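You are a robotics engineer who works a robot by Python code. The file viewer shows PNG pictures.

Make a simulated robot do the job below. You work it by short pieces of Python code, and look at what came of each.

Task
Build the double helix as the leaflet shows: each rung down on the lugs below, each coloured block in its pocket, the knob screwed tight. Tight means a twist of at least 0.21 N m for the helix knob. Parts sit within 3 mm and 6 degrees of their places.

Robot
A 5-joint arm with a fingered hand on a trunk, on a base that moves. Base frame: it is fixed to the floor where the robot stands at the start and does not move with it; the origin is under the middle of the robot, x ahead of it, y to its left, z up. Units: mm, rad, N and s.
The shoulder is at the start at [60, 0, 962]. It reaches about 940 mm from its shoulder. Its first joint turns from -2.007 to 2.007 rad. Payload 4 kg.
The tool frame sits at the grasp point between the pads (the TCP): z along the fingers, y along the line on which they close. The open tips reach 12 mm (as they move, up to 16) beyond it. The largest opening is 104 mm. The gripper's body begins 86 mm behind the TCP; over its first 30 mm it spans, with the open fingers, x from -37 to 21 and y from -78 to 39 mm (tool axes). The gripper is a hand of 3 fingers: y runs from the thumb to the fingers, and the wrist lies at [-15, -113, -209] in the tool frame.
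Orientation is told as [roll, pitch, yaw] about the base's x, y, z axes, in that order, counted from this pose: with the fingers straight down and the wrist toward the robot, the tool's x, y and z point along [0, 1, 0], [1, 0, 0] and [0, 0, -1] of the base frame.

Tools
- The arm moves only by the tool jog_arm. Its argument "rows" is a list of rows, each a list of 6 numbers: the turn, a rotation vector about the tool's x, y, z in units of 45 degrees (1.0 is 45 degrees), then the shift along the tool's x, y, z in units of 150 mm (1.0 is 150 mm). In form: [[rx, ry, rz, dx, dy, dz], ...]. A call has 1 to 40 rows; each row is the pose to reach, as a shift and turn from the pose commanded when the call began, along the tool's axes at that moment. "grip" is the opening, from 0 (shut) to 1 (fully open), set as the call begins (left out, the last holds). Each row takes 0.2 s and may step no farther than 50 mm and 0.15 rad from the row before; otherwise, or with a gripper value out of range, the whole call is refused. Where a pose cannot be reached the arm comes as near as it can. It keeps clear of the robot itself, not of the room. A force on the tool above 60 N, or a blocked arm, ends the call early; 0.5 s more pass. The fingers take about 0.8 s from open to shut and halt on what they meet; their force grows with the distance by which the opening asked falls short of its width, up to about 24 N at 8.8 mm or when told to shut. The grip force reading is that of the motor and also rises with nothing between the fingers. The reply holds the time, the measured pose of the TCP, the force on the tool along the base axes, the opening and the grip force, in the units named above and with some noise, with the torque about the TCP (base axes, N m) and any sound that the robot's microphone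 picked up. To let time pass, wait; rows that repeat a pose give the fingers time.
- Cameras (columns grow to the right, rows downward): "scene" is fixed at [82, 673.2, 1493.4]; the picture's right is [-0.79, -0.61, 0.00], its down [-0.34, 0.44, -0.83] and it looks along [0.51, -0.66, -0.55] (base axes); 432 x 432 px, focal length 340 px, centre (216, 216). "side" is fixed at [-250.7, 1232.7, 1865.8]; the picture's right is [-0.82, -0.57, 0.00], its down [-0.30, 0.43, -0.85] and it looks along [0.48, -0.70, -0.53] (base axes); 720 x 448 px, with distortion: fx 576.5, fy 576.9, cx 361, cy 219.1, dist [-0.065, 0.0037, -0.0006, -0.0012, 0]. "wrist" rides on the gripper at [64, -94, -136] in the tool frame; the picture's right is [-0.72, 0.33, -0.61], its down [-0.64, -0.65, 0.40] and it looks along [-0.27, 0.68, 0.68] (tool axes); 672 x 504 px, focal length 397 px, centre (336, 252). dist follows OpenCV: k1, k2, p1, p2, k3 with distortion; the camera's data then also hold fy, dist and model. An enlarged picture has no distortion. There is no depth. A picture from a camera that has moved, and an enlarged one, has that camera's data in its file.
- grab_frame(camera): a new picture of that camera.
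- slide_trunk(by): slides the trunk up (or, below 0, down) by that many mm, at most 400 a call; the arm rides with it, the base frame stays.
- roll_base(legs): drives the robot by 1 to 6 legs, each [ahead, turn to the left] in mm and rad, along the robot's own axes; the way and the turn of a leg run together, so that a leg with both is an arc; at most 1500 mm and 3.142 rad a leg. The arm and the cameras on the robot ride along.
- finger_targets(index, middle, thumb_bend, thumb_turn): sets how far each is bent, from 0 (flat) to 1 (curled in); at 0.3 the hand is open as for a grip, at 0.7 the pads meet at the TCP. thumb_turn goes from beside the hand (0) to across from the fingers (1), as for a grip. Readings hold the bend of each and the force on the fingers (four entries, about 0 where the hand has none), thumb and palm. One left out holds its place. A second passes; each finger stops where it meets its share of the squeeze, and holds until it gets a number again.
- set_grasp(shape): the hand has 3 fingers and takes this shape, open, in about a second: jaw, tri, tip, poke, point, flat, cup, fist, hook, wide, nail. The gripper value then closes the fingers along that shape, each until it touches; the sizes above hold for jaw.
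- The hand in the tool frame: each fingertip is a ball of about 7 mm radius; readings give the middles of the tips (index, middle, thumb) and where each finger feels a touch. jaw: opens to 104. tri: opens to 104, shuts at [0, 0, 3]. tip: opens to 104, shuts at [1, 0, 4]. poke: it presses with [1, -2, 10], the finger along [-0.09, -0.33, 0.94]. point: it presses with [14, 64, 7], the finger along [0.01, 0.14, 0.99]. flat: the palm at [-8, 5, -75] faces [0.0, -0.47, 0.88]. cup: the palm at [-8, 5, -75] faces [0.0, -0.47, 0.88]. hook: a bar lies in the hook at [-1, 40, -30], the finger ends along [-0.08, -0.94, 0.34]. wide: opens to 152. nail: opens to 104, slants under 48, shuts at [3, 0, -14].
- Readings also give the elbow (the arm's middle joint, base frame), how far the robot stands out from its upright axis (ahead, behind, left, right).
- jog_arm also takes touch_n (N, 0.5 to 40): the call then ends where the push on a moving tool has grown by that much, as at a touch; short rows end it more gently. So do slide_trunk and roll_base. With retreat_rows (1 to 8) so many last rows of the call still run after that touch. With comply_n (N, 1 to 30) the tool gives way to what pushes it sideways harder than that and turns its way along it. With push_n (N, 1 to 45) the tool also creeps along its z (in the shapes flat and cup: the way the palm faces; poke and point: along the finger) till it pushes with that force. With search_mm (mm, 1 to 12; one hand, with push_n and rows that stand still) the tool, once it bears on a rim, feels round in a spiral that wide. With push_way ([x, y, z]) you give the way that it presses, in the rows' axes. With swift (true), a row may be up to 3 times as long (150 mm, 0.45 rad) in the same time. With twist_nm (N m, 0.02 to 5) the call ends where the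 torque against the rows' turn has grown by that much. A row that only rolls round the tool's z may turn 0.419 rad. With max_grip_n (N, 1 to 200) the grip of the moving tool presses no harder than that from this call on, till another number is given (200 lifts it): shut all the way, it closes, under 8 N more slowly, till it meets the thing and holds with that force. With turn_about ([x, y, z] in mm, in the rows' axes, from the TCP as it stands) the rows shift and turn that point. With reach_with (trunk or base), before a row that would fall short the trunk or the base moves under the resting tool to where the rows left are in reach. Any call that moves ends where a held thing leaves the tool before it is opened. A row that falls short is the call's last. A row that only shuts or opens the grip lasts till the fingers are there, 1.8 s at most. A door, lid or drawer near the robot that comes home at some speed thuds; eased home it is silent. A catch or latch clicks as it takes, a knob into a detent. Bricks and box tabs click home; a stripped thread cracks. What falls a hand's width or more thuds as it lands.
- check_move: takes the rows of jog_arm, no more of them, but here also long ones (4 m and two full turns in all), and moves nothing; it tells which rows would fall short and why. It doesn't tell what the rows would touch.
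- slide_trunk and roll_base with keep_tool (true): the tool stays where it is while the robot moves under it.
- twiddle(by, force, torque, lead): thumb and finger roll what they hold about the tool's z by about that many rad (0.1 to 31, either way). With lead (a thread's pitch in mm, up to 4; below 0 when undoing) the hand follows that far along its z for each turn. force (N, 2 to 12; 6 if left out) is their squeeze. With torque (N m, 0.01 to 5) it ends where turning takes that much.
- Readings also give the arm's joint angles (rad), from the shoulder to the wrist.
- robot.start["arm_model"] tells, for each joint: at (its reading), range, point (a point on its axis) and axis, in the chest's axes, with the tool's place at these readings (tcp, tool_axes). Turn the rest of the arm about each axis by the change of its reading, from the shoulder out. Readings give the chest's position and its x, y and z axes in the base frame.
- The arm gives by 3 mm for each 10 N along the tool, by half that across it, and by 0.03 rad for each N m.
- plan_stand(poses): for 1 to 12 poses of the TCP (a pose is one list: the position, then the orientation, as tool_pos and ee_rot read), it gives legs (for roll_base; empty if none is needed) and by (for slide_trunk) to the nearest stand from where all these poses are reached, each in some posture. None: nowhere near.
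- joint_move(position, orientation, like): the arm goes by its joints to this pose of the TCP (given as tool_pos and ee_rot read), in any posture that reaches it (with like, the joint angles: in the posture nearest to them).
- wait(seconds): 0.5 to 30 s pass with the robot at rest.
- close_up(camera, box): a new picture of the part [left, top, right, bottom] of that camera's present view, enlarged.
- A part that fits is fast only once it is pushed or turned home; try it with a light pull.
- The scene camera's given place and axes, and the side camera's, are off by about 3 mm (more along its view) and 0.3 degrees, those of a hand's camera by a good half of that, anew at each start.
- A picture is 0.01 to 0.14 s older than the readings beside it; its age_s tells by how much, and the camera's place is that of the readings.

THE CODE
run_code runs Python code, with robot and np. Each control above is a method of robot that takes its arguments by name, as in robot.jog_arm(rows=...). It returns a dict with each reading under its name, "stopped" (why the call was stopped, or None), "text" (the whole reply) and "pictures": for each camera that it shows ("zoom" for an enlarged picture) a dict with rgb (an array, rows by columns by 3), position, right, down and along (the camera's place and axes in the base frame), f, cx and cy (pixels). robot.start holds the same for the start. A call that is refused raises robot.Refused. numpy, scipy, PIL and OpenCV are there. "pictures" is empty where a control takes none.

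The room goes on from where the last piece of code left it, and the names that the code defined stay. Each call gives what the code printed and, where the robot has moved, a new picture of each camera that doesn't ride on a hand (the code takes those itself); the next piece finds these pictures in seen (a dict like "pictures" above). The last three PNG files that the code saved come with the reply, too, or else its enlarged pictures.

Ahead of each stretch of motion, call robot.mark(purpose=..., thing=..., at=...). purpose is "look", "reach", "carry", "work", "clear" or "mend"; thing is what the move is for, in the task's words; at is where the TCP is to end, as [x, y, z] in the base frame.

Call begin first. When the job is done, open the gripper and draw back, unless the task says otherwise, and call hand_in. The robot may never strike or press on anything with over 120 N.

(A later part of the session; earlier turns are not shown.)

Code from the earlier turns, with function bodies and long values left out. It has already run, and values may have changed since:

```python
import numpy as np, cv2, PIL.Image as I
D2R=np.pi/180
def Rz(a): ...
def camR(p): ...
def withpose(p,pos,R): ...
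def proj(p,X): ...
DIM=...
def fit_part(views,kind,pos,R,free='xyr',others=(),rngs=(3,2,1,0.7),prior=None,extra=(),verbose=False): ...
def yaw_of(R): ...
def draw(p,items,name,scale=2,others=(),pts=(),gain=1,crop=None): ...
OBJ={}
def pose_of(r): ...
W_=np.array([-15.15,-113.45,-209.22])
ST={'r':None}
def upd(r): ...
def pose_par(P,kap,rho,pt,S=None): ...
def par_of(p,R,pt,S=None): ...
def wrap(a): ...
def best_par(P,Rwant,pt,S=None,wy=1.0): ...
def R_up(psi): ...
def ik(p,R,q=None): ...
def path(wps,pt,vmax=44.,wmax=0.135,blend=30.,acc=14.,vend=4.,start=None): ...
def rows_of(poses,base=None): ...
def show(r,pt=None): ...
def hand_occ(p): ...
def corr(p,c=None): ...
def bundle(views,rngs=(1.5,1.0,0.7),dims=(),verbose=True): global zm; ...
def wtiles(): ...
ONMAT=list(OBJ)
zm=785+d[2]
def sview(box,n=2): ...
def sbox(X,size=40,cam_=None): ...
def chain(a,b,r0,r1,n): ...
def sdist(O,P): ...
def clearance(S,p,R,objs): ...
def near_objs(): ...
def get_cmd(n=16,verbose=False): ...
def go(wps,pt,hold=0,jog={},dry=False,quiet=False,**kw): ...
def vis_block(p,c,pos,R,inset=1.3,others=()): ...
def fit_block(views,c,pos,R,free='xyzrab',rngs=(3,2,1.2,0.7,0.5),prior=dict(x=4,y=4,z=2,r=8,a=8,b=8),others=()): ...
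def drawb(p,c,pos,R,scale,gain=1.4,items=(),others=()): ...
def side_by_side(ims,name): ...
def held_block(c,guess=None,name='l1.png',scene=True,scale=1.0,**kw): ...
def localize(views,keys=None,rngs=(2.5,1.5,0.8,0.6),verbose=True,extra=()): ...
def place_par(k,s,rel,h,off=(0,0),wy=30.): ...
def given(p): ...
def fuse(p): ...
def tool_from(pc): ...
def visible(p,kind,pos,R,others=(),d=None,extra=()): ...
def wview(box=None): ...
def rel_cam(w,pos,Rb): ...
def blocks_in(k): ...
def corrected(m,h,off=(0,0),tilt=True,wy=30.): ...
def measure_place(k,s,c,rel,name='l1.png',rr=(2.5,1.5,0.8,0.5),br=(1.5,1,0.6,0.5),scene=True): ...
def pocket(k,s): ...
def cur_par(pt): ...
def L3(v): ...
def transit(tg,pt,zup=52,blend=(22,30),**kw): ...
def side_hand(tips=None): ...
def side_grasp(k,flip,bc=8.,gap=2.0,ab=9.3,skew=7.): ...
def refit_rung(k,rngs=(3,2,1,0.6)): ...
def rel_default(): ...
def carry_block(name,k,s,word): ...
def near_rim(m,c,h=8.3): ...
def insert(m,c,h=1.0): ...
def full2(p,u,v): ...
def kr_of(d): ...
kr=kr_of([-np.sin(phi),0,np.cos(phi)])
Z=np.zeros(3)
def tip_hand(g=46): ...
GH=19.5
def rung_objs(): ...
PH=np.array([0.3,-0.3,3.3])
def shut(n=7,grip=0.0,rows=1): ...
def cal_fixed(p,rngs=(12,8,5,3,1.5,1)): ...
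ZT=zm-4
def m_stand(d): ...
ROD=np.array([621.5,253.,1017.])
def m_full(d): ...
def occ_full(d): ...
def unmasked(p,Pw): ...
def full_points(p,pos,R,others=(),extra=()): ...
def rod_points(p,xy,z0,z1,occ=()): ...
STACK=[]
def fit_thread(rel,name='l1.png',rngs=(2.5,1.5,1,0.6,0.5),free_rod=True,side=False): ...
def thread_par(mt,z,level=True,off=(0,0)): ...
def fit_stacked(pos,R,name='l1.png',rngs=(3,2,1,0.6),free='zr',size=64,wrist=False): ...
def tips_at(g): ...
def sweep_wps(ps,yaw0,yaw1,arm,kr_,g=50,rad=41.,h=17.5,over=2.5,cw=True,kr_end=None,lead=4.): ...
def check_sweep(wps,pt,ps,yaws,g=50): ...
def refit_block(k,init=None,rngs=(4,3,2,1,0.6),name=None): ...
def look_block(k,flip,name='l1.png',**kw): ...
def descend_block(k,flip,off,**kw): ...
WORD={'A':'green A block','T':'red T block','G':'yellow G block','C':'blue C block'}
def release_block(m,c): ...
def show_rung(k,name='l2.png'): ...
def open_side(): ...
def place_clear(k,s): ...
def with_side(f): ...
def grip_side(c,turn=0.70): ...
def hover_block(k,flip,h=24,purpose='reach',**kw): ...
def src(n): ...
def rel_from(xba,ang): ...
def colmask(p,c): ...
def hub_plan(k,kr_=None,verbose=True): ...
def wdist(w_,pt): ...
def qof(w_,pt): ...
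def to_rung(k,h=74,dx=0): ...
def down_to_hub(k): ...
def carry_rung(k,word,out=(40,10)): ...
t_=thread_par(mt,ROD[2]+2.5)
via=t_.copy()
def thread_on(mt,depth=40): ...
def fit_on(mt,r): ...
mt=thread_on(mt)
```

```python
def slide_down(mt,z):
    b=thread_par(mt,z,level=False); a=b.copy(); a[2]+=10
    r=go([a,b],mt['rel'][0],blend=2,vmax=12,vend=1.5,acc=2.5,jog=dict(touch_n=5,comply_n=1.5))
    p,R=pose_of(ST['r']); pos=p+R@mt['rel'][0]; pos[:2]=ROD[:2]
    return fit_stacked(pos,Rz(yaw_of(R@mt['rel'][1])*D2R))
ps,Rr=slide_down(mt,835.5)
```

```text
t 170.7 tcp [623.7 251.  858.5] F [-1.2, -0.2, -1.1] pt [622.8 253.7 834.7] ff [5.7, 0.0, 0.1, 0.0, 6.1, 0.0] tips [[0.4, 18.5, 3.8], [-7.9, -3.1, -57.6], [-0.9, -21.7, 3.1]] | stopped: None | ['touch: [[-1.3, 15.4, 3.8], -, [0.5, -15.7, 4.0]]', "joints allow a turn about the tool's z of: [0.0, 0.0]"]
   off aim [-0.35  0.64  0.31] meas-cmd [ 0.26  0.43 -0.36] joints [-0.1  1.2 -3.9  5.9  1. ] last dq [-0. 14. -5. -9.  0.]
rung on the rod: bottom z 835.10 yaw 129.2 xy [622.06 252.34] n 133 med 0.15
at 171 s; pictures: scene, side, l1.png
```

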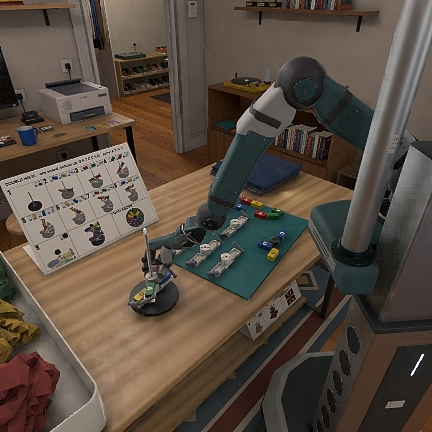

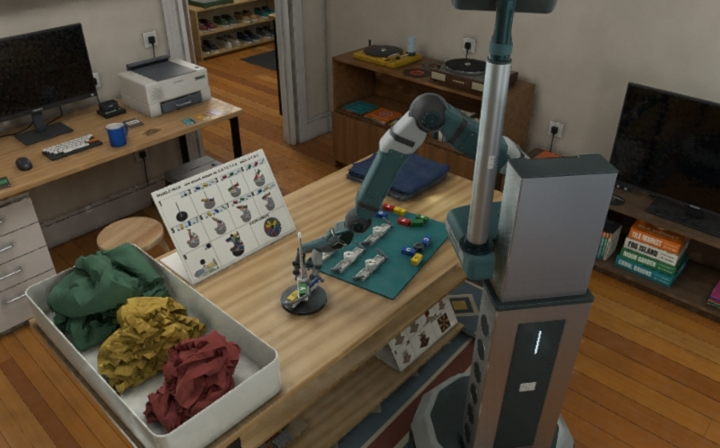

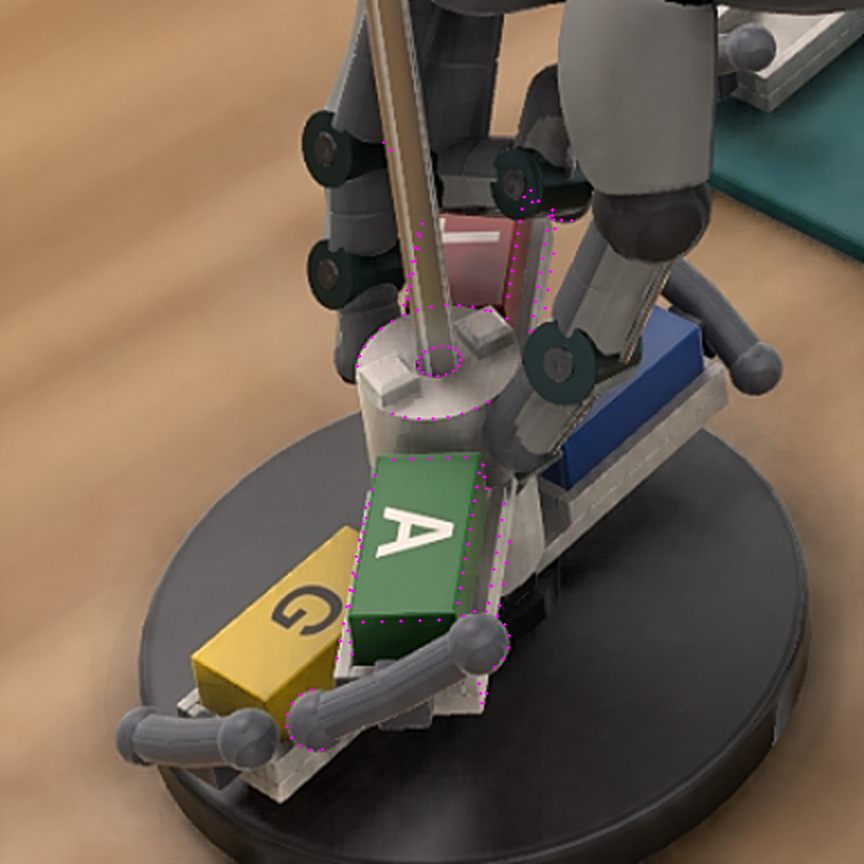

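```python
robot.mark(purpose='clear',thing='second rung',at=L3(np.array(ST['r']['tool_pos'])+[0,-80,70]))
r=upd(robot.jog_arm(rows=[[0]*6],grip=0.48,max_grip_n=200)); show(r)
ps,Rr=fit_stacked(ps,Rr)
p1,R1_=fit_stacked(STACK[0][1],STACK[0][2],name='l2.png')
def way_out(ps,Rr,up=24,back=75):
    C=cur_par(PH); R=ST['cmd'][1]; d=np.cross(R[:,1],[0,0,1.]); d/=np.linalg.norm(d)
    if d@(R@W_)<0: d=-d
    a=C.copy(); a[2]+=up; b=C.copy(); b[:3]+=d*back+[0,0,up+45]
    return [a,b]
def check_path(wps,pt,objs,S,**kw):
    C=ST['cmd']; ps_=path(wps,pt,start=par_of(*C,pt),vmax=8,acc=50,**kw); worst={}
    for i,(p,R) in enumerate(ps_):
        for k,v in clearance(S,p,R,objs).items():
            if k not in worst or v[0]<worst[k][0]: worst[k]=(v[0],v[1],i,len(ps_))
    return dict(sorted(worst.items(),key=lambda kv:kv[1])[:4])
def stack_objs(extra=None):
    d={'rod':('stand',np.r_[ROD[:2],ZT],np.eye(3))}; d.update({'s%d'%i:s for i,s in enumerate(STACK)})
    if extra: d['new']=extra
    return d
def TH(g=50):
    S=tip_hand(g); S[:,2]-=np.where(S[:,2]>-20,4.4,0); return S
w_=way_out(ps,Rr); print(w_); print(check_path(w_,PH,stack_objs(('full',ps,Rr)),TH(50),blend=12))
```

```text
t 172.0 tcp [623.8 249.4 859. ] F [-0.25, 0.0, -0.32] ff [0.1, 0.0, 0.0, 0.1, 0.1, 0.0] tips [[-0.1, 32.4, 3.9], [-7.3, -3.7, -48.4], [0.1, -32.3, 3.5]] | stopped: None | ["joints allow a turn about the tool's z of: [0.0, 0.0]"]
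rung on the rod: bottom z 834.41 yaw 128.4 xy [622.15 252.45] n 148 med 0.13
rung on the rod: bottom z 806.81 yaw 92.8 xy [622.02 252.3 ] n 129 med 0.14
[array([6.22434207e+02, 2.52465873e+02, 8.79980720e+02, 8.08008297e-01,
       7.76763336e-01]), array([6.24145047e+02, 1.77485388e+02, 9.24980720e+02, 8.08008297e-01,
       7.76763336e-01])]
{'new': (8.2, 18, 0, 14), 'rod': (12.7, 41, 0, 14), 's0': (26.1, 18, 0, 14)}
at 172 s; pictures: scene, side, l1.png, l2.png
```

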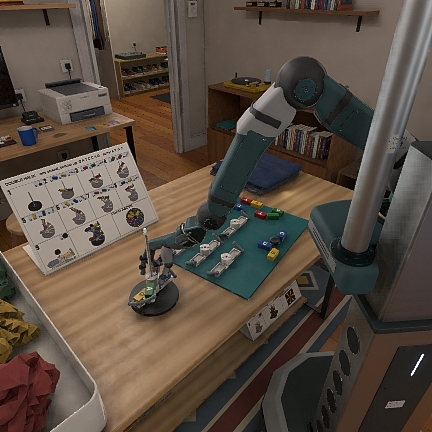

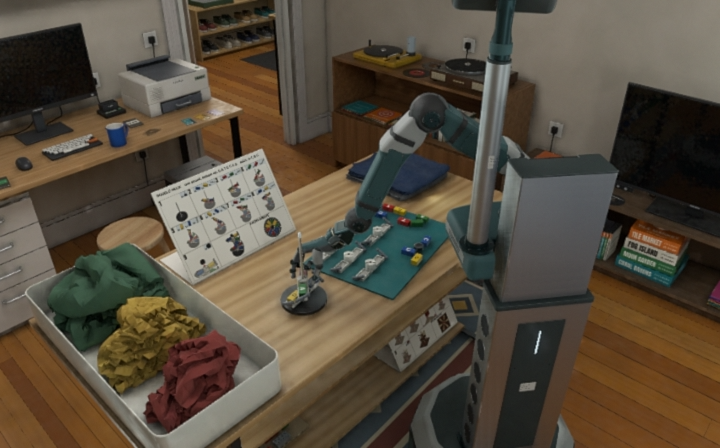

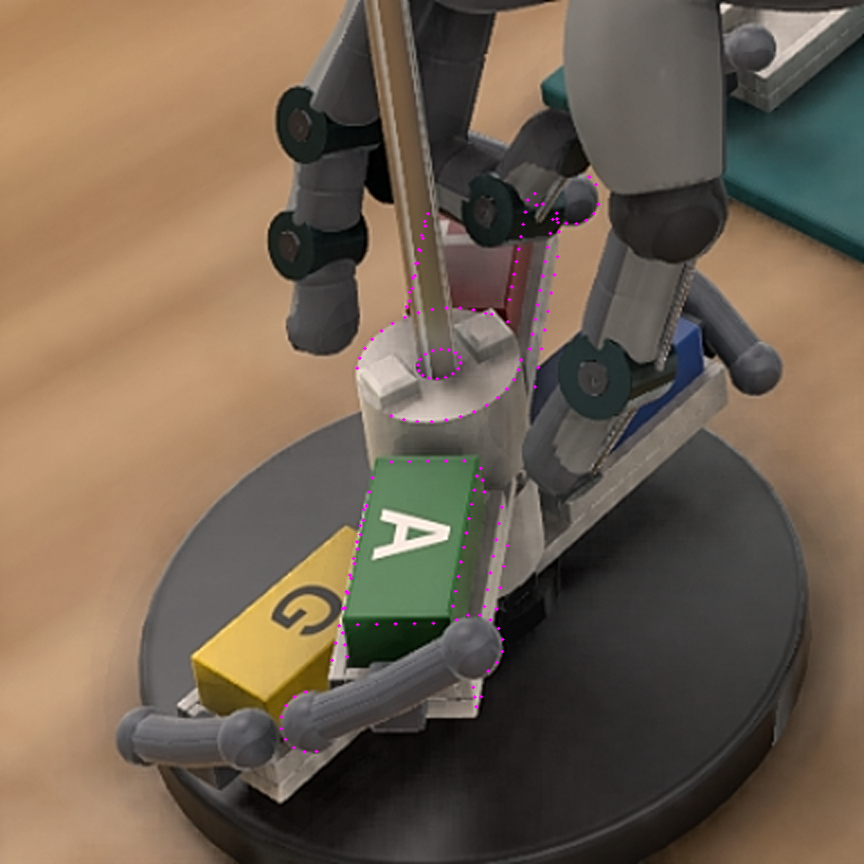

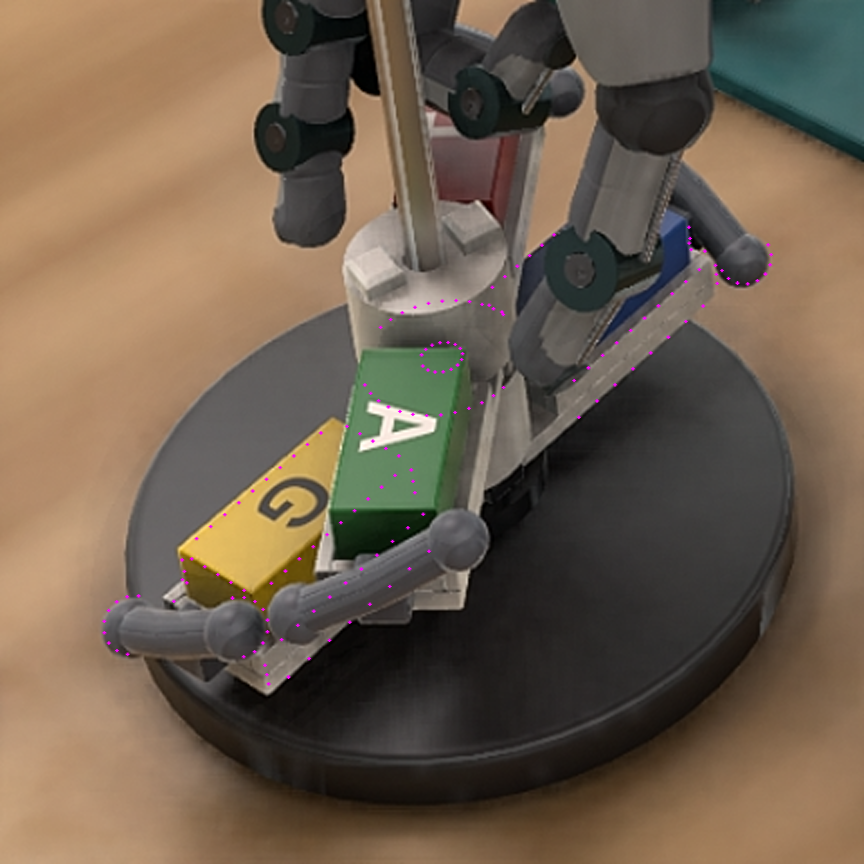

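```python
STACK[0]=('full',p1,R1_); STACK.append(('full',ps,Rr))
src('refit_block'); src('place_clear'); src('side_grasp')
print(ONMAT)
ims=[refit_block(k) for k in ['T2','A2','G1','T3','G3','C1']]
side_by_side([cv2.resize(i,(300,300)) for i in ims],'l1.png')
refit_rung('R6')
```

```text
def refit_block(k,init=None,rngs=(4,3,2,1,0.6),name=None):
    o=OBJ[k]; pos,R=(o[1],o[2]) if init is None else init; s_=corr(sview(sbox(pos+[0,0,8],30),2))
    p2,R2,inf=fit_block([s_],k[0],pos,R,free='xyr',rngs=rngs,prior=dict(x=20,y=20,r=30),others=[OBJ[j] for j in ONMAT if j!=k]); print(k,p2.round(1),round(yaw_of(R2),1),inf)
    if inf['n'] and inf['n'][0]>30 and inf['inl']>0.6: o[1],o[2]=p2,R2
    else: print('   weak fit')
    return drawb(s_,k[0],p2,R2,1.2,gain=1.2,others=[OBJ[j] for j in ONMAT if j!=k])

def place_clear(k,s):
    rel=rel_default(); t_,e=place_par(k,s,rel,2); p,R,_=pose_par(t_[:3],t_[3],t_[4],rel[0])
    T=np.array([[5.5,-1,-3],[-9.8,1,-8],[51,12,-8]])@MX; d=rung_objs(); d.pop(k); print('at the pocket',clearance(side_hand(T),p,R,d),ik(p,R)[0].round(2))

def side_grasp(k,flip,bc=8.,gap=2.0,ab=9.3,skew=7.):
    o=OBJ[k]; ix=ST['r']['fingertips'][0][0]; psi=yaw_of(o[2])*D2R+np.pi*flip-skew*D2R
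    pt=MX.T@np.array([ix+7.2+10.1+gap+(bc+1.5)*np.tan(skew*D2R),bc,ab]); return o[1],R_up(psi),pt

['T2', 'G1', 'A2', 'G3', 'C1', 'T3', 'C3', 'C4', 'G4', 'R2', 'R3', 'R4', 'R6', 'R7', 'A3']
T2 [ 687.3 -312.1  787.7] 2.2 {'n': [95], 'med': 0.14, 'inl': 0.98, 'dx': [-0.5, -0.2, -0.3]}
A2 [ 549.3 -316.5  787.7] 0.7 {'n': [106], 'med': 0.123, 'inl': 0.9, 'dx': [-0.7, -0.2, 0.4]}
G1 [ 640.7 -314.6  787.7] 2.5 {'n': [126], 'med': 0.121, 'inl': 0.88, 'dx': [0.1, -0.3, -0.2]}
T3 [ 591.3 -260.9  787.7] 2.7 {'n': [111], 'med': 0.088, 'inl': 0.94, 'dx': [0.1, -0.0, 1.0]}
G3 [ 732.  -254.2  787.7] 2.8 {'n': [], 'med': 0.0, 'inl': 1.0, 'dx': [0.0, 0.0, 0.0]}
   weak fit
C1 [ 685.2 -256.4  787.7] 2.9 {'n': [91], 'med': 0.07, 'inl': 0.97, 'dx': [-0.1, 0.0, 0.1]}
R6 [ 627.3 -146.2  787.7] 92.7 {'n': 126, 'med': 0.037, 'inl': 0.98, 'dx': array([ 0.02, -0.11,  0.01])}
at 172 s; pictures: l1.png
```

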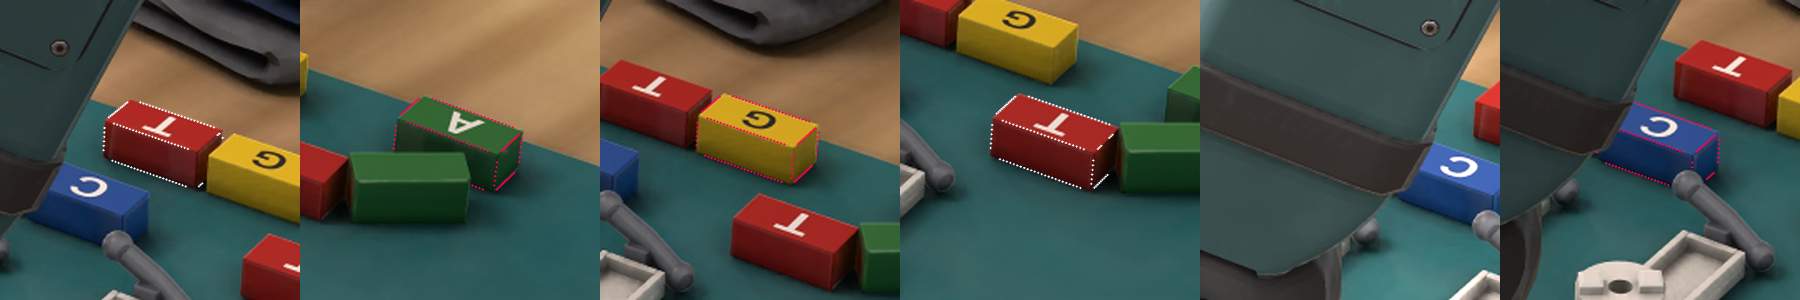

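```python
print(DIM['L'],DIM['W'],DIM['H'],OBJ['A3'])
def fit_onside(k,name='l1.png',rngs=(4,3,2,1,0.6),free='xyr'):
    o=OBJ[k]; W0,H0=DIM['W'],DIM['H']; s_=corr(sview(sbox(o[1]+[0,0,8],34),2))
    DIM['W'],DIM['H']=H0,W0
    try:
        p2,R2,inf=fit_block([s_],k[0],o[1],o[2],free=free,rngs=rngs,prior=dict(x=20,y=20,r=30,z=3)); print(p2.round(1),yaw_of(R2),inf)
        im=drawb(s_,k[0],p2,R2,2,gain=1.3)
    finally: DIM['W'],DIM['H']=W0,H0
    I.fromarray(im).save(name); return p2,R2
p2,R2=fit_onside('A3')
sd=corr(robot.close_up(camera='side',box=[385,190,445,230])['pictures']['zoom']) if False else None
z=robot.close_up(camera='side',box=[385,195,445,235])['pictures']['zoom']; I.fromarray(np.asarray(z['rgb'])).save('l2.png')
```

```text
42.16720720122962 20.023658782465887 17.13797983873632 ['onside', array([ 547.12677555, -274.95043345,  787.67464183]), array([[ 0.79749748, -0.60332228,  0.        ],
       [ 0.60332228,  0.79749748,  0.        ],
       [ 0.        ,  0.        ,  1.        ]])]
[ 547.  -274.9  787.7] 37.488673517268026 {'n': [68], 'med': 0.08, 'inl': 0.89, 'dx': [-0.1, 0.1, 0.4]}
at 172 s; pictures: l1.png, l2.png
```

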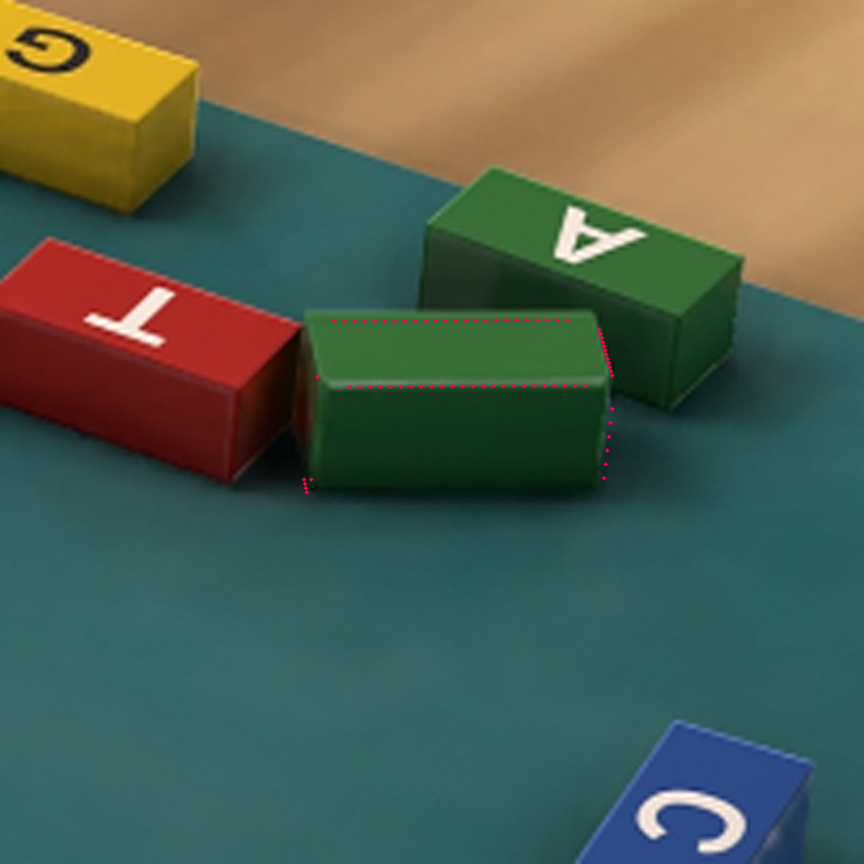

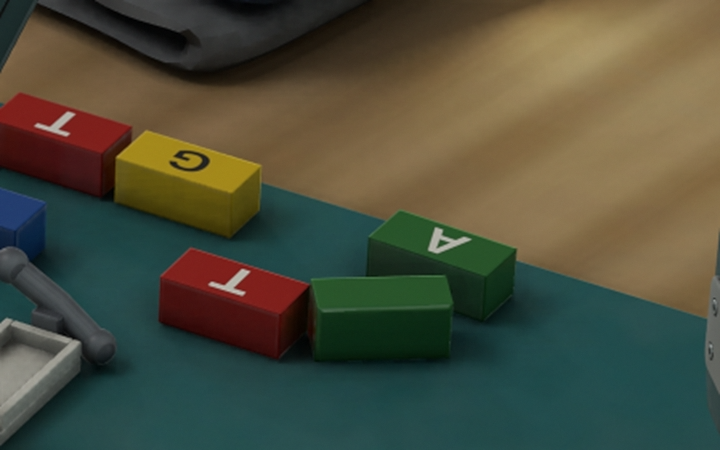

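```python
OBJ['A3'][1]=np.array([547.7,-275.9,zm]); OBJ['A3'][2]=Rz(37.5*D2R)
w_=way_out(ps,Rr)
mid=np.r_[600,20,zm+135,35*D2R,22*D2R]
r=go(w_+[mid],PH,blend=[12,45],vmax=40,acc=9)
r=upd(robot.set_grasp(shape='poke')); show(r); print(r['fingertips'])
```

```text
t 174.8 tcp [601.4  20.9 927.1] F [0.0, 0.5, 0.2] pt [600.9  21.9 924. ] ff [0.0, 0.0, 0.0, 0.1, 0.1, 0.0] tips [[-0.1, 32.4, 3.9], [-7.3, -3.7, -48.4], [0.1, -32.3, 3.5]] | stopped: None | ["joints allow a turn about the tool's z of: [0.0, 0.0]"]
   off aim [0.94 1.93 1.29] meas-cmd [0.96 1.82 1.24] joints [-2.5 -1.  -2.8  1.1  2.9] last dq [ 30. -13.   9.  25. -43.]
t 176.4 tcp [601.4  20.7 927. ] F [0.6, -0.2, -0.4] ff [0.0, 0.0, 0.1, 0.1, 0.1, 0.0] tips [[1.9, 3.2, 3.9], [-8.9, -4.1, -44.1], [11.5, 1.3, -39.4]] | stopped: None | []
[[1.9, 3.2, 3.9], [-8.9, -4.1, -44.1], [11.5, 1.3, -39.4]]
at 176 s; pictures: scene, side
```

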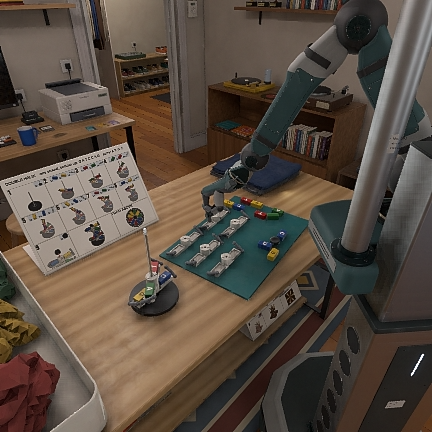

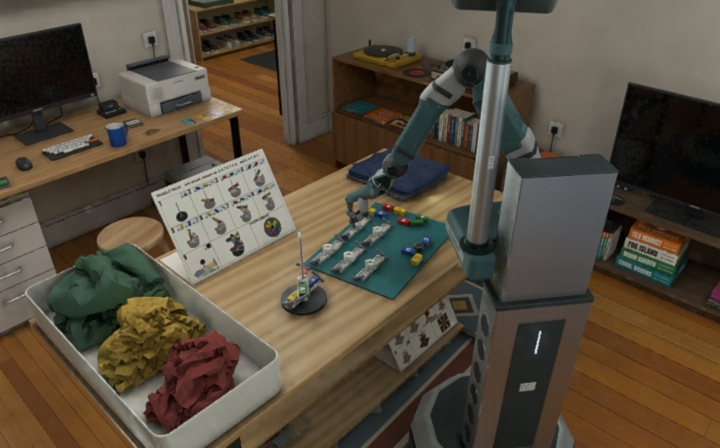

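```python
PI=np.array(r['fingertips'][0]); o=OBJ['A3']; u=o[2][:,1].copy()   # push direction
piv=o[1]+u*8.0
def arc_pt(th,s0=16.,k=0.8):
    th=th*D2R; n=np.array([-np.cos(th),np.sin(th)]); t=np.array([np.sin(th),np.cos(th)])
    c=(16.6+7.2)*n+(s0-7.2*th*k)*t; return piv+u*c[0]+[0,0,c[1]]
start=arc_pt(0)-u*3.5-[0,0,2.0]
print([ (arc_pt(t)-[0,0,zm]).round(1) for t in (0,15,30,45,58)],start)
KP=np.array([32*D2R,0.])
robot.mark(purpose='mend',thing=WORD['A'],at=L3(arc_pt(58)))
r=go([np.r_[start[:2]+[4,25],zm+75,KP],np.r_[start[:2],zm+42,KP]],PI,blend=30,vmax=44,acc=12)
T=wtiles(); x,pcs=localize(T,verbose=True); tp,R=tool_from(pcs[0]); cur_par(Z)
off=tp+R@PI-ST['cmd'][0]-ST['cmd'][1]@PI; print('true-cmd',off.round(2))
w=wview(); pc=withpose(corr(w),pcs[0]['position'],camR(pcs[0])); side_by_side([draw(pc,[OBJ[j] for j in ONMAT],None,1.5)],'l1.png')
```

```text
[array([ 557.3, -288.4,   16. ]), array([ 554.5, -284.8,   20.2]), array([ 551.4, -280.8,   23.1]), array([ 548.1, -276.5,   24.9]), array([ 545.3, -272.7,   25.6])] [ 559.44909558 -291.21171947  801.67464183]
t 179.9 tcp [ 554.6 -292.4  832.8] F [-1.6, 0.2, 0.5] pt [ 558.  -291.7  828.6] ff [0.1, 0.1, 0.1, 0.1, 0.0, 0.1] tips [[2.7, -0.3, 3.2], [-8.7, -4.1, -47.0], [6.2, -3.0, -41.2]] | stopped: None | ["joints allow a turn about the tool's z of: [0.0, 0.0]"]
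   off aim [-1.49 -0.54 -1.04] meas-cmd [-1.05 -0.33 -1.47] joints [ 1.2  3.8  1.5 -5.5 -2. ] last dq [ 29.  55. -22. -33.  -1.]
true - read [ 0.34  0.48  0.09  0.1  -0.13 -0.17] n 389 med 0.111
true-cmd [ 0.12  0.07 -0.66]
at 180 s; pictures: scene, side, l1.png
```

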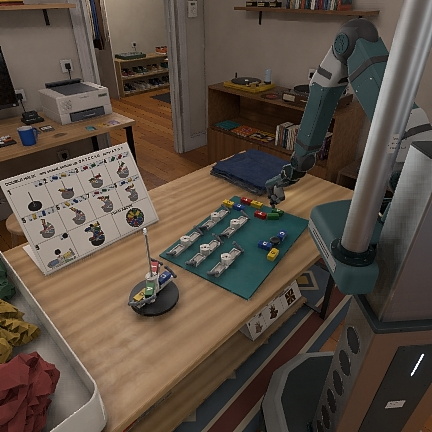

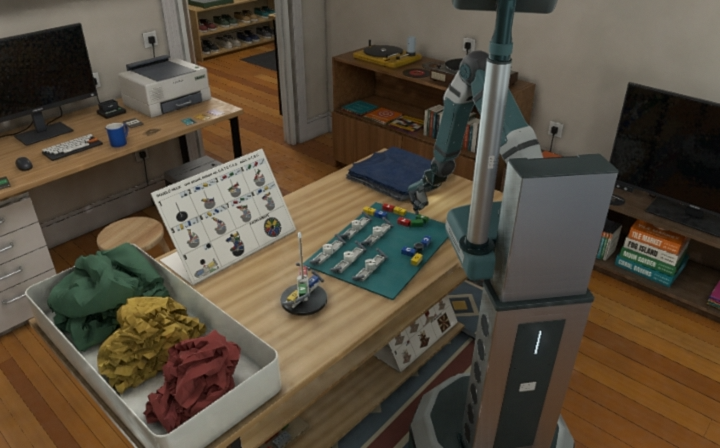

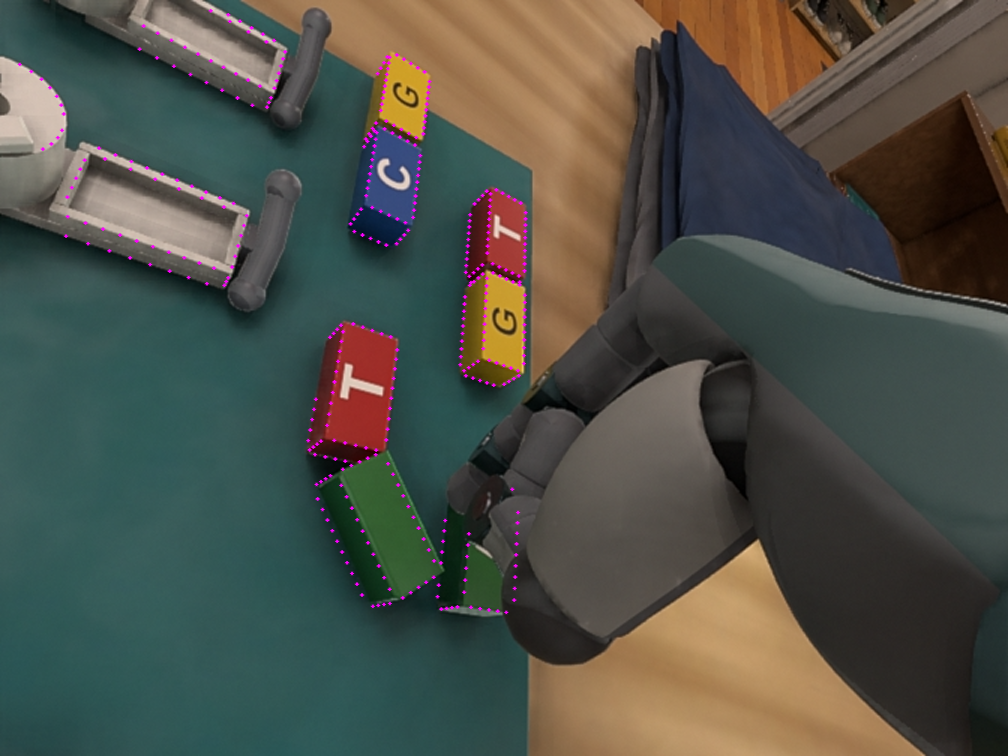

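```python
PI=np.array(ST['r']['fingertips'][0])
wps=[np.r_[start+[0,0,12]-off,KP],np.r_[start-off,KP]]+[np.r_[arc_pt(t)-off,KP] for t in (0,15,30,45,58)]+[np.r_[arc_pt(58)+u*2+[0,0,4]-off,KP]]
r=go(wps,PI,blend=[3,1.5,1,1,1,1,1],vmax=3.5,vend=1.5,acc=2,jog=dict(touch_n=3))
s_=corr(sview(sbox(o[1]+u*10+[0,0,8],36),2)); w=wview([130,240,430,465])
side_by_side([draw(s_,[],None,504/432),draw(corr(w),[],None,1)],'l1.png')
```

```text
t 183.8 tcp [ 542.7 -274.2  821.4] F [-0.5, -0.1, 0.0] pt [ 543.2 -271.5  818.2] ff [0.0, 0.0, 0.1, 0.0, 0.1, 0.0] tips [[2.7, -0.3, 3.2], [-8.7, -4.1, -47.0], [6.2, -3.0, -41.2]] | stopped: None | ["joints allow a turn about the tool's z of: [0.0, 0.0]"]
   off aim [-0.76 -0.27  0.34] meas-cmd [-0.88 -0.24  0.4 ] joints [ 1.2 -1.3  5.4 -8.4  2.6] last dq [ -4. -15.  12.   4.   0.]
at 184 s; pictures: scene, side, l1.png
```

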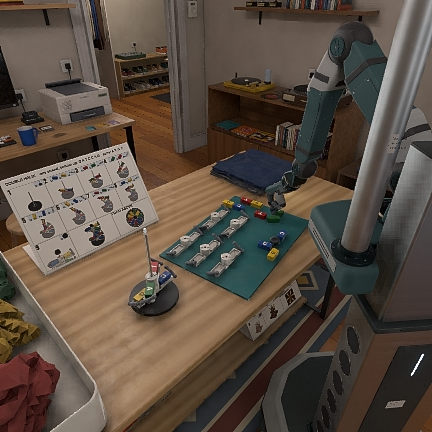

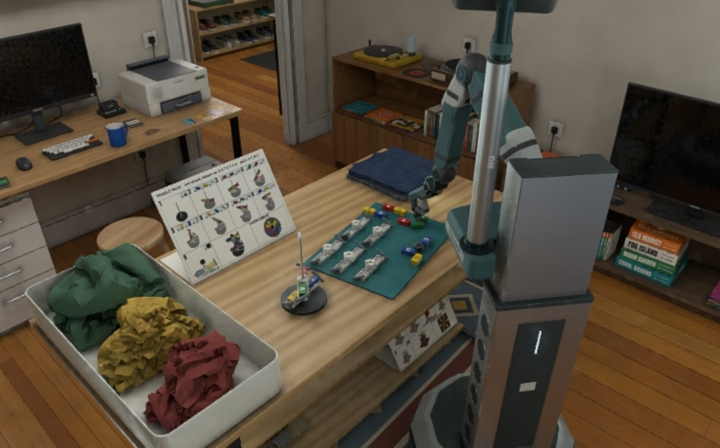

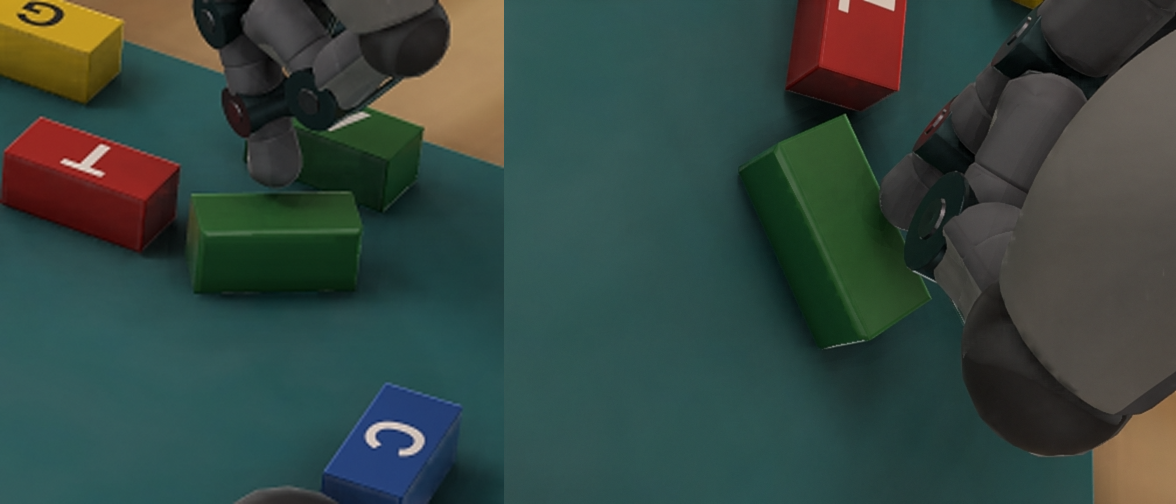

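```python
old=OBJ['A3'][1].copy(); OBJ['A3'][1]=old+u*8
p2,R2=fit_onside('A3'); print((p2-old)@u,(p2-old)@o[2][:,0])
w=corr(wview([130,240,430,465])); 
rp,rR,inf=fit_part([w],'onside',p2,R2,free='xyr',rngs=(3,2,1,0.6)); print(rp,yaw_of(rR),inf)
I.fromarray(draw(w,[('onside',rp,rR),OBJ['T3']],None,1.5)).save('l2.png')
print(ST['r']['text'])
```

```text
[ 537.9 -263.7  787.7] 39.368485246344044 {'n': [123], 'med': 0.145, 'inl': 0.75, 'dx': [-5.0, 5.9, 1.9]}
15.673043424978351 -0.3804673862202484
[ 537.99532064 -264.6048126   787.67464183] 39.50281003456438 {'n': 44, 'med': 0.089, 'inl': 0.8, 'dx': array([ 0.14, -0.91,  0.13])}
t: 183.8
tool_pos: [542.7, -274.2, 821.4]
ee_rot: [0.002, 0.083, -0.372]
ft_force: [-0.5, -0.1, 0.0]
wrist_torque: [-0.01, -0.02, -0.02]
opening: 0.0
grip_force: 0.0
shape: poke
bend: [0.71, 0.93, 1.0, 1.0]
finger forces: [0.0, 0.0, 0.1, 0.0, 0.1, 0.0]
fingertips: [[2.7, -0.3, 3.2], [-8.7, -4.1, -47.0], [6.2, -3.0, -41.2]]
joint angles: [-0.469, 0.689, 0.0, 2.321, 0.0, -0.431, 0.003]
elbow: [370.3, -225.1, 1384.5]
joints allow a turn about the tool's z of: [0.0, 0.0]
trunk travel left (down, up): [-659.0, 331.0]
robot x, y, heading: [107.2, -95.0, -0.837]
stands out: [483.0, 287.0, 326.0, 326.0]
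chest position: [101.7, -90.1, 1147.0]
chest axes: [[0.6697, -0.7426, 0.0024], [0.7426, 0.6697, 0.0003], [-0.0018, 0.0016, 1.0]]
at 184 s; pictures: l1.png, l2.png
```

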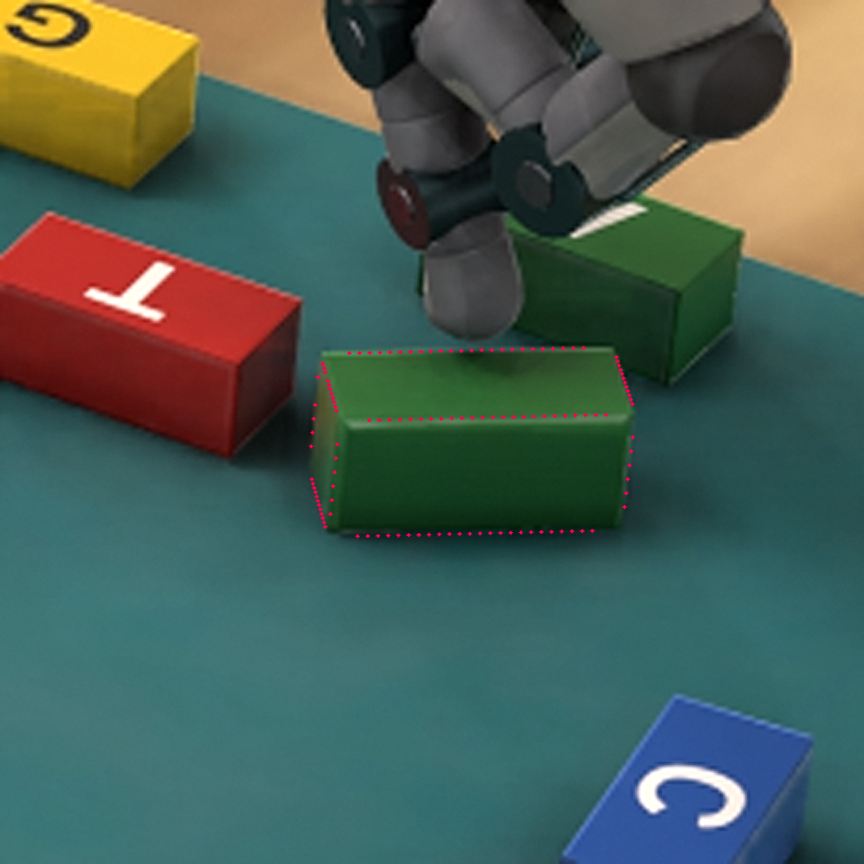

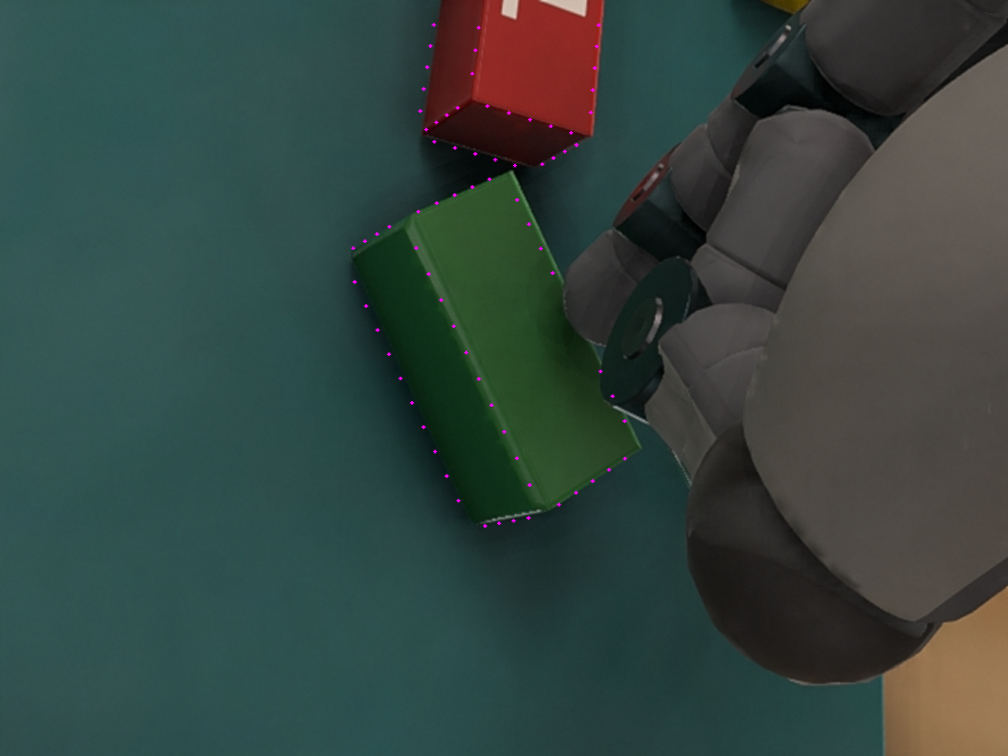

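```python
OBJ['A3'][1]=np.array([538.1,-264.2,zm]); OBJ['A3'][2]=Rz(39.4*D2R); o=OBJ['A3']; u=o[2][:,1].copy()
T=wtiles(); x,pcs=localize(T,verbose=True); tp,R=tool_from(pcs[0]); cur_par(Z)
off=tp+R@PI-ST['cmd'][0]-ST['cmd'][1]@PI; print('true-cmd',off.round(2),'tip',(tp+R@PI-[0,0,zm]).round(1))
c0=o[1]+u*(8.57-2.6)
r=go([np.r_[c0+[0,0,30]-off,KP],np.r_[c0+[0,0,25.5]-off,KP]],PI,blend=1.5,vmax=3,vend=0.6,acc=0.35,jog=dict(touch_n=0.9))
T=wtiles(); x,pcs=localize(T,verbose=True); tp,R=tool_from(pcs[0]); t_=tp+R@PI; print('tip along u %.1f height %.1f'%((t_-o[1])@u,t_[2]-zm))
s_=corr(sview(sbox(o[1]+u*5+[0,0,14],30),2)); w=wview([130,240,430,465])
side_by_side([draw(s_,[o],None,504/432),draw(corr(w),[],None,1)],'l1.png')
```

```text
true - read [-0.5   0.75 -0.11  0.07  0.06 -0.17] n 418 med 0.121
true-cmd [-1.19  0.89  0.55] tip [ 542.9 -270.3   30.7]
t 186.7 tcp [ 534.8 -262.2  818.9] F [0.3, 0.8, -0.5] pt [ 535.2 -259.5  815.7] ff [0.1, 0.1, 0.0, 0.0, 0.0, 0.0] tips [[2.8, -1.7, 1.4], [-8.7, -4.1, -47.0], [6.2, -3.0, -41.2]] | stopped: stopped in row 12: the force on the tool changed by as much as was asked; the commanded pose now lies on the row's line, as far along as the tool got | ["joints allow a turn about the tool's z of: [0.0, 0.0]", "stopped in row 12: the force on the tool changed by as much as was asked; the commanded pose now lies on the row's line, as far along as the tool got"]
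   off aim [-0.33  1.02  3.13] meas-cmd [-0.34  0.76  0.24] joints [-1.6 -2.1 -1.3  9.1  2. ] last dq [-0.  5. -2. -4.  0.]
true - read [-1.18 -0.04  0.75  0.13  0.03 -0.07] n 407 med 0.109
tip along u 5.8 height 28.6
at 187 s; pictures: scene, side, l1.png
```

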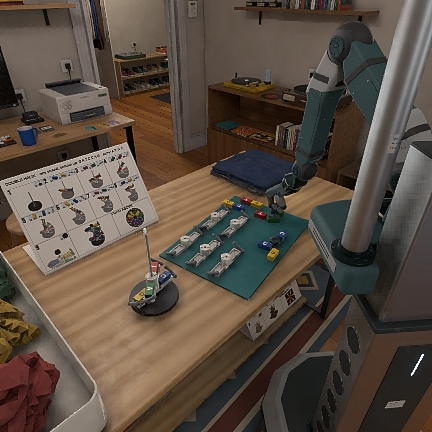

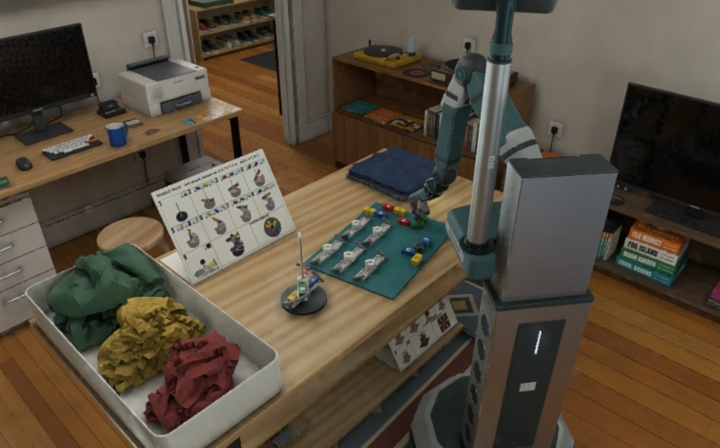

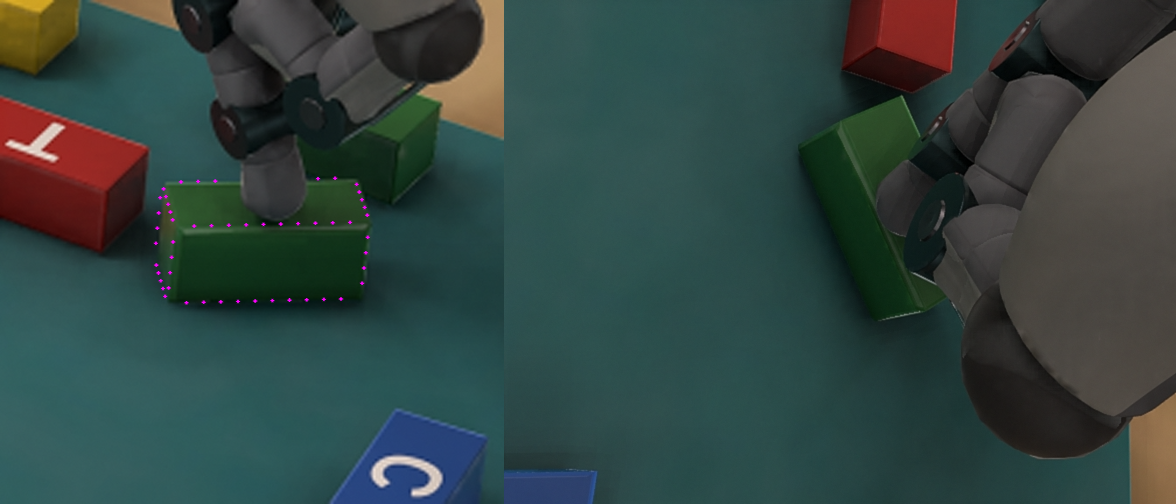

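```python
print(ST['r']['text'])
PI2=np.array(ST['r']['fingertips'][0]); t2=tp+R@PI2; print('tip along u %.1f height %.1f'%((t2-o[1])@u,t2[2]-zm))
def ball_ring(p,c,r):
    v=np.array(p['position'])-c; v/=np.linalg.norm(v); a=np.cross(v,[0,0,1.]); a/=np.linalg.norm(a); b=np.cross(v,a); t=np.arange(24)*np.pi/12
    return c+r*(np.outer(np.cos(t),a)+np.outer(np.sin(t),b))
s_=corr(sview(sbox(o[1]+u*5+[0,0,18],26),2)); w=wview([220,310,360,415]); pc=withpose(corr(w),pcs[0]['position'],camR(pcs[0]))
ims=[]
for p,k in ((s_,1.75),(pc,1.5)):
    im=draw(p,[o],None,k,gain=1.5)
    for uu,vv in proj(p,ball_ring(p,t2,7.2))*k: cv2.circle(im,(int(uu*16),int(vv*16)),24,(255,255,0),-1,cv2.LINE_AA,4)
    ims.append(im)
side_by_side(ims,'l1.png')
```

```text
t: 186.7
tool_pos: [534.8, -262.2, 818.9]
ee_rot: [0.002, 0.093, -0.352]
ft_force: [0.3, 0.8, -0.5]
wrist_torque: [0.04, 0.0, 0.02]
opening: 0.0
grip_force: 0.1
shape: poke
bend: [0.71, 0.93, 1.0, 1.0]
finger forces: [0.1, 0.1, 0.0, 0.0, 0.0, 0.0]
fingertips: [[2.8, -1.7, 1.4], [-8.7, -4.1, -47.0], [6.2, -3.0, -41.2]]
joint angles: [-0.487, 0.686, 0.0, 2.347, 0.0, -0.443, 0.002]
elbow: [372.8, -221.0, 1387.4]
joints allow a turn about the tool's z of: [0.0, 0.0]
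trunk travel left (down, up): [-659.0, 331.0]
robot x, y, heading: [104.3, -95.3, -0.833]
stands out: [470.0, 287.0, 326.0, 326.0]
chest position: [101.7, -90.0, 1146.6]
chest axes: [[0.6697, -0.7426, 0.0023], [0.7426, 0.6697, 0.0003], [-0.0018, 0.0015, 1.0]]
stopped in row 12: the force on the tool changed by as much as was asked; the commanded pose now lies on the row's line, as far along as the tool got
tip along u 6.9 height 30.5
at 187 s; pictures: l1.png
```

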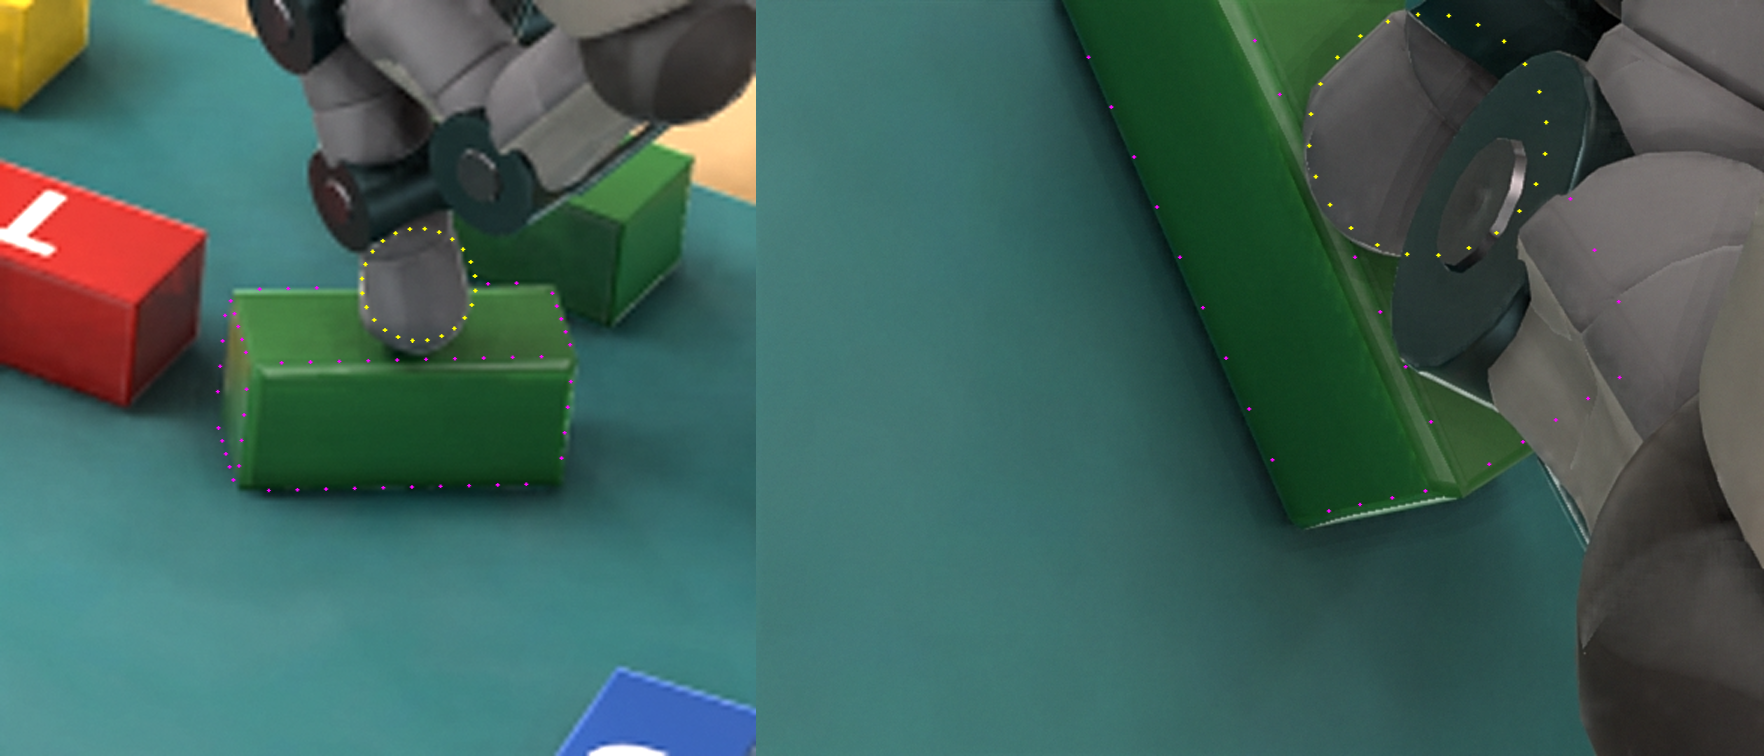

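```python
C=cur_par(PI2); dn=ST['cmd'][1].T@np.array([0,0,-1.])
e_=C.copy(); e_[:3]+=u*17
r=go([e_],PI2,vmax=1.3,vend=0.35,acc=0.2,jog=dict(push_n=1.5,push_way=[float(v) for v in dn]))
print(r['text'])
s_=corr(sview(sbox(o[1]+u*10+[0,0,10],32),2)); w=wview([130,240,430,465])
side_by_side([draw(s_,[],None,504/432),draw(corr(w),[],None,1)],'l1.png')
```

```text
t 190.6 tcp [ 524.1 -249.1  815.7] F [0.6, -0.1, 1.0] pt [ 523.3 -245.9  814.5] ff [0.1, 0.0, 0.0, 0.0, 0.0, 0.0] tips [[2.8, -1.7, 1.4], [-8.7, -4.1, -47.0], [6.2, -3.0, -41.2]] | stopped: None | ["joints allow a turn about the tool's z of: [0.0, 0.0]"]
   off aim [-0.29  0.7  -2.96] meas-cmd [-0.23  1.02  0.22] joints [-1.4 -1.5  0.6  3.5  3.8] last dq [-1. -0.  2. -2.  0.]
t: 190.6
tool_pos: [524.1, -249.1, 815.7]
ee_rot: [0.001, 0.09, -0.334]
ft_force: [0.6, -0.1, 1.0]
wrist_torque: [0.01, -0.01, 0.01]
opening: 0.0
grip_force: 0.1
shape: poke
bend: [0.71, 0.93, 1.0, 1.0]
finger forces: [0.1, 0.0, 0.0, 0.0, 0.0, 0.0]
fingertips: [[2.8, -1.7, 1.4], [-8.7, -4.1, -47.0], [6.2, -3.0, -41.2]]
joint angles: [-0.508, 0.686, 0.0, 2.389, 0.0, -0.489, 0.005]
elbow: [375.4, -218.0, 1383.5]
joints allow a turn about the tool's z of: [0.0, 0.0]
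trunk travel left (down, up): [-659.0, 331.0]
robot x, y, heading: [104.3, -95.4, -0.833]
stands out: [453.0, 287.0, 326.0, 326.0]
chest position: [101.8, -90.0, 1146.7]
chest axes: [[0.6697, -0.7426, 0.0023], [0.7426, 0.6697, 0.0003], [-0.0017, 0.0015, 1.0]]
at 191 s; pictures: scene, side, l1.png
```

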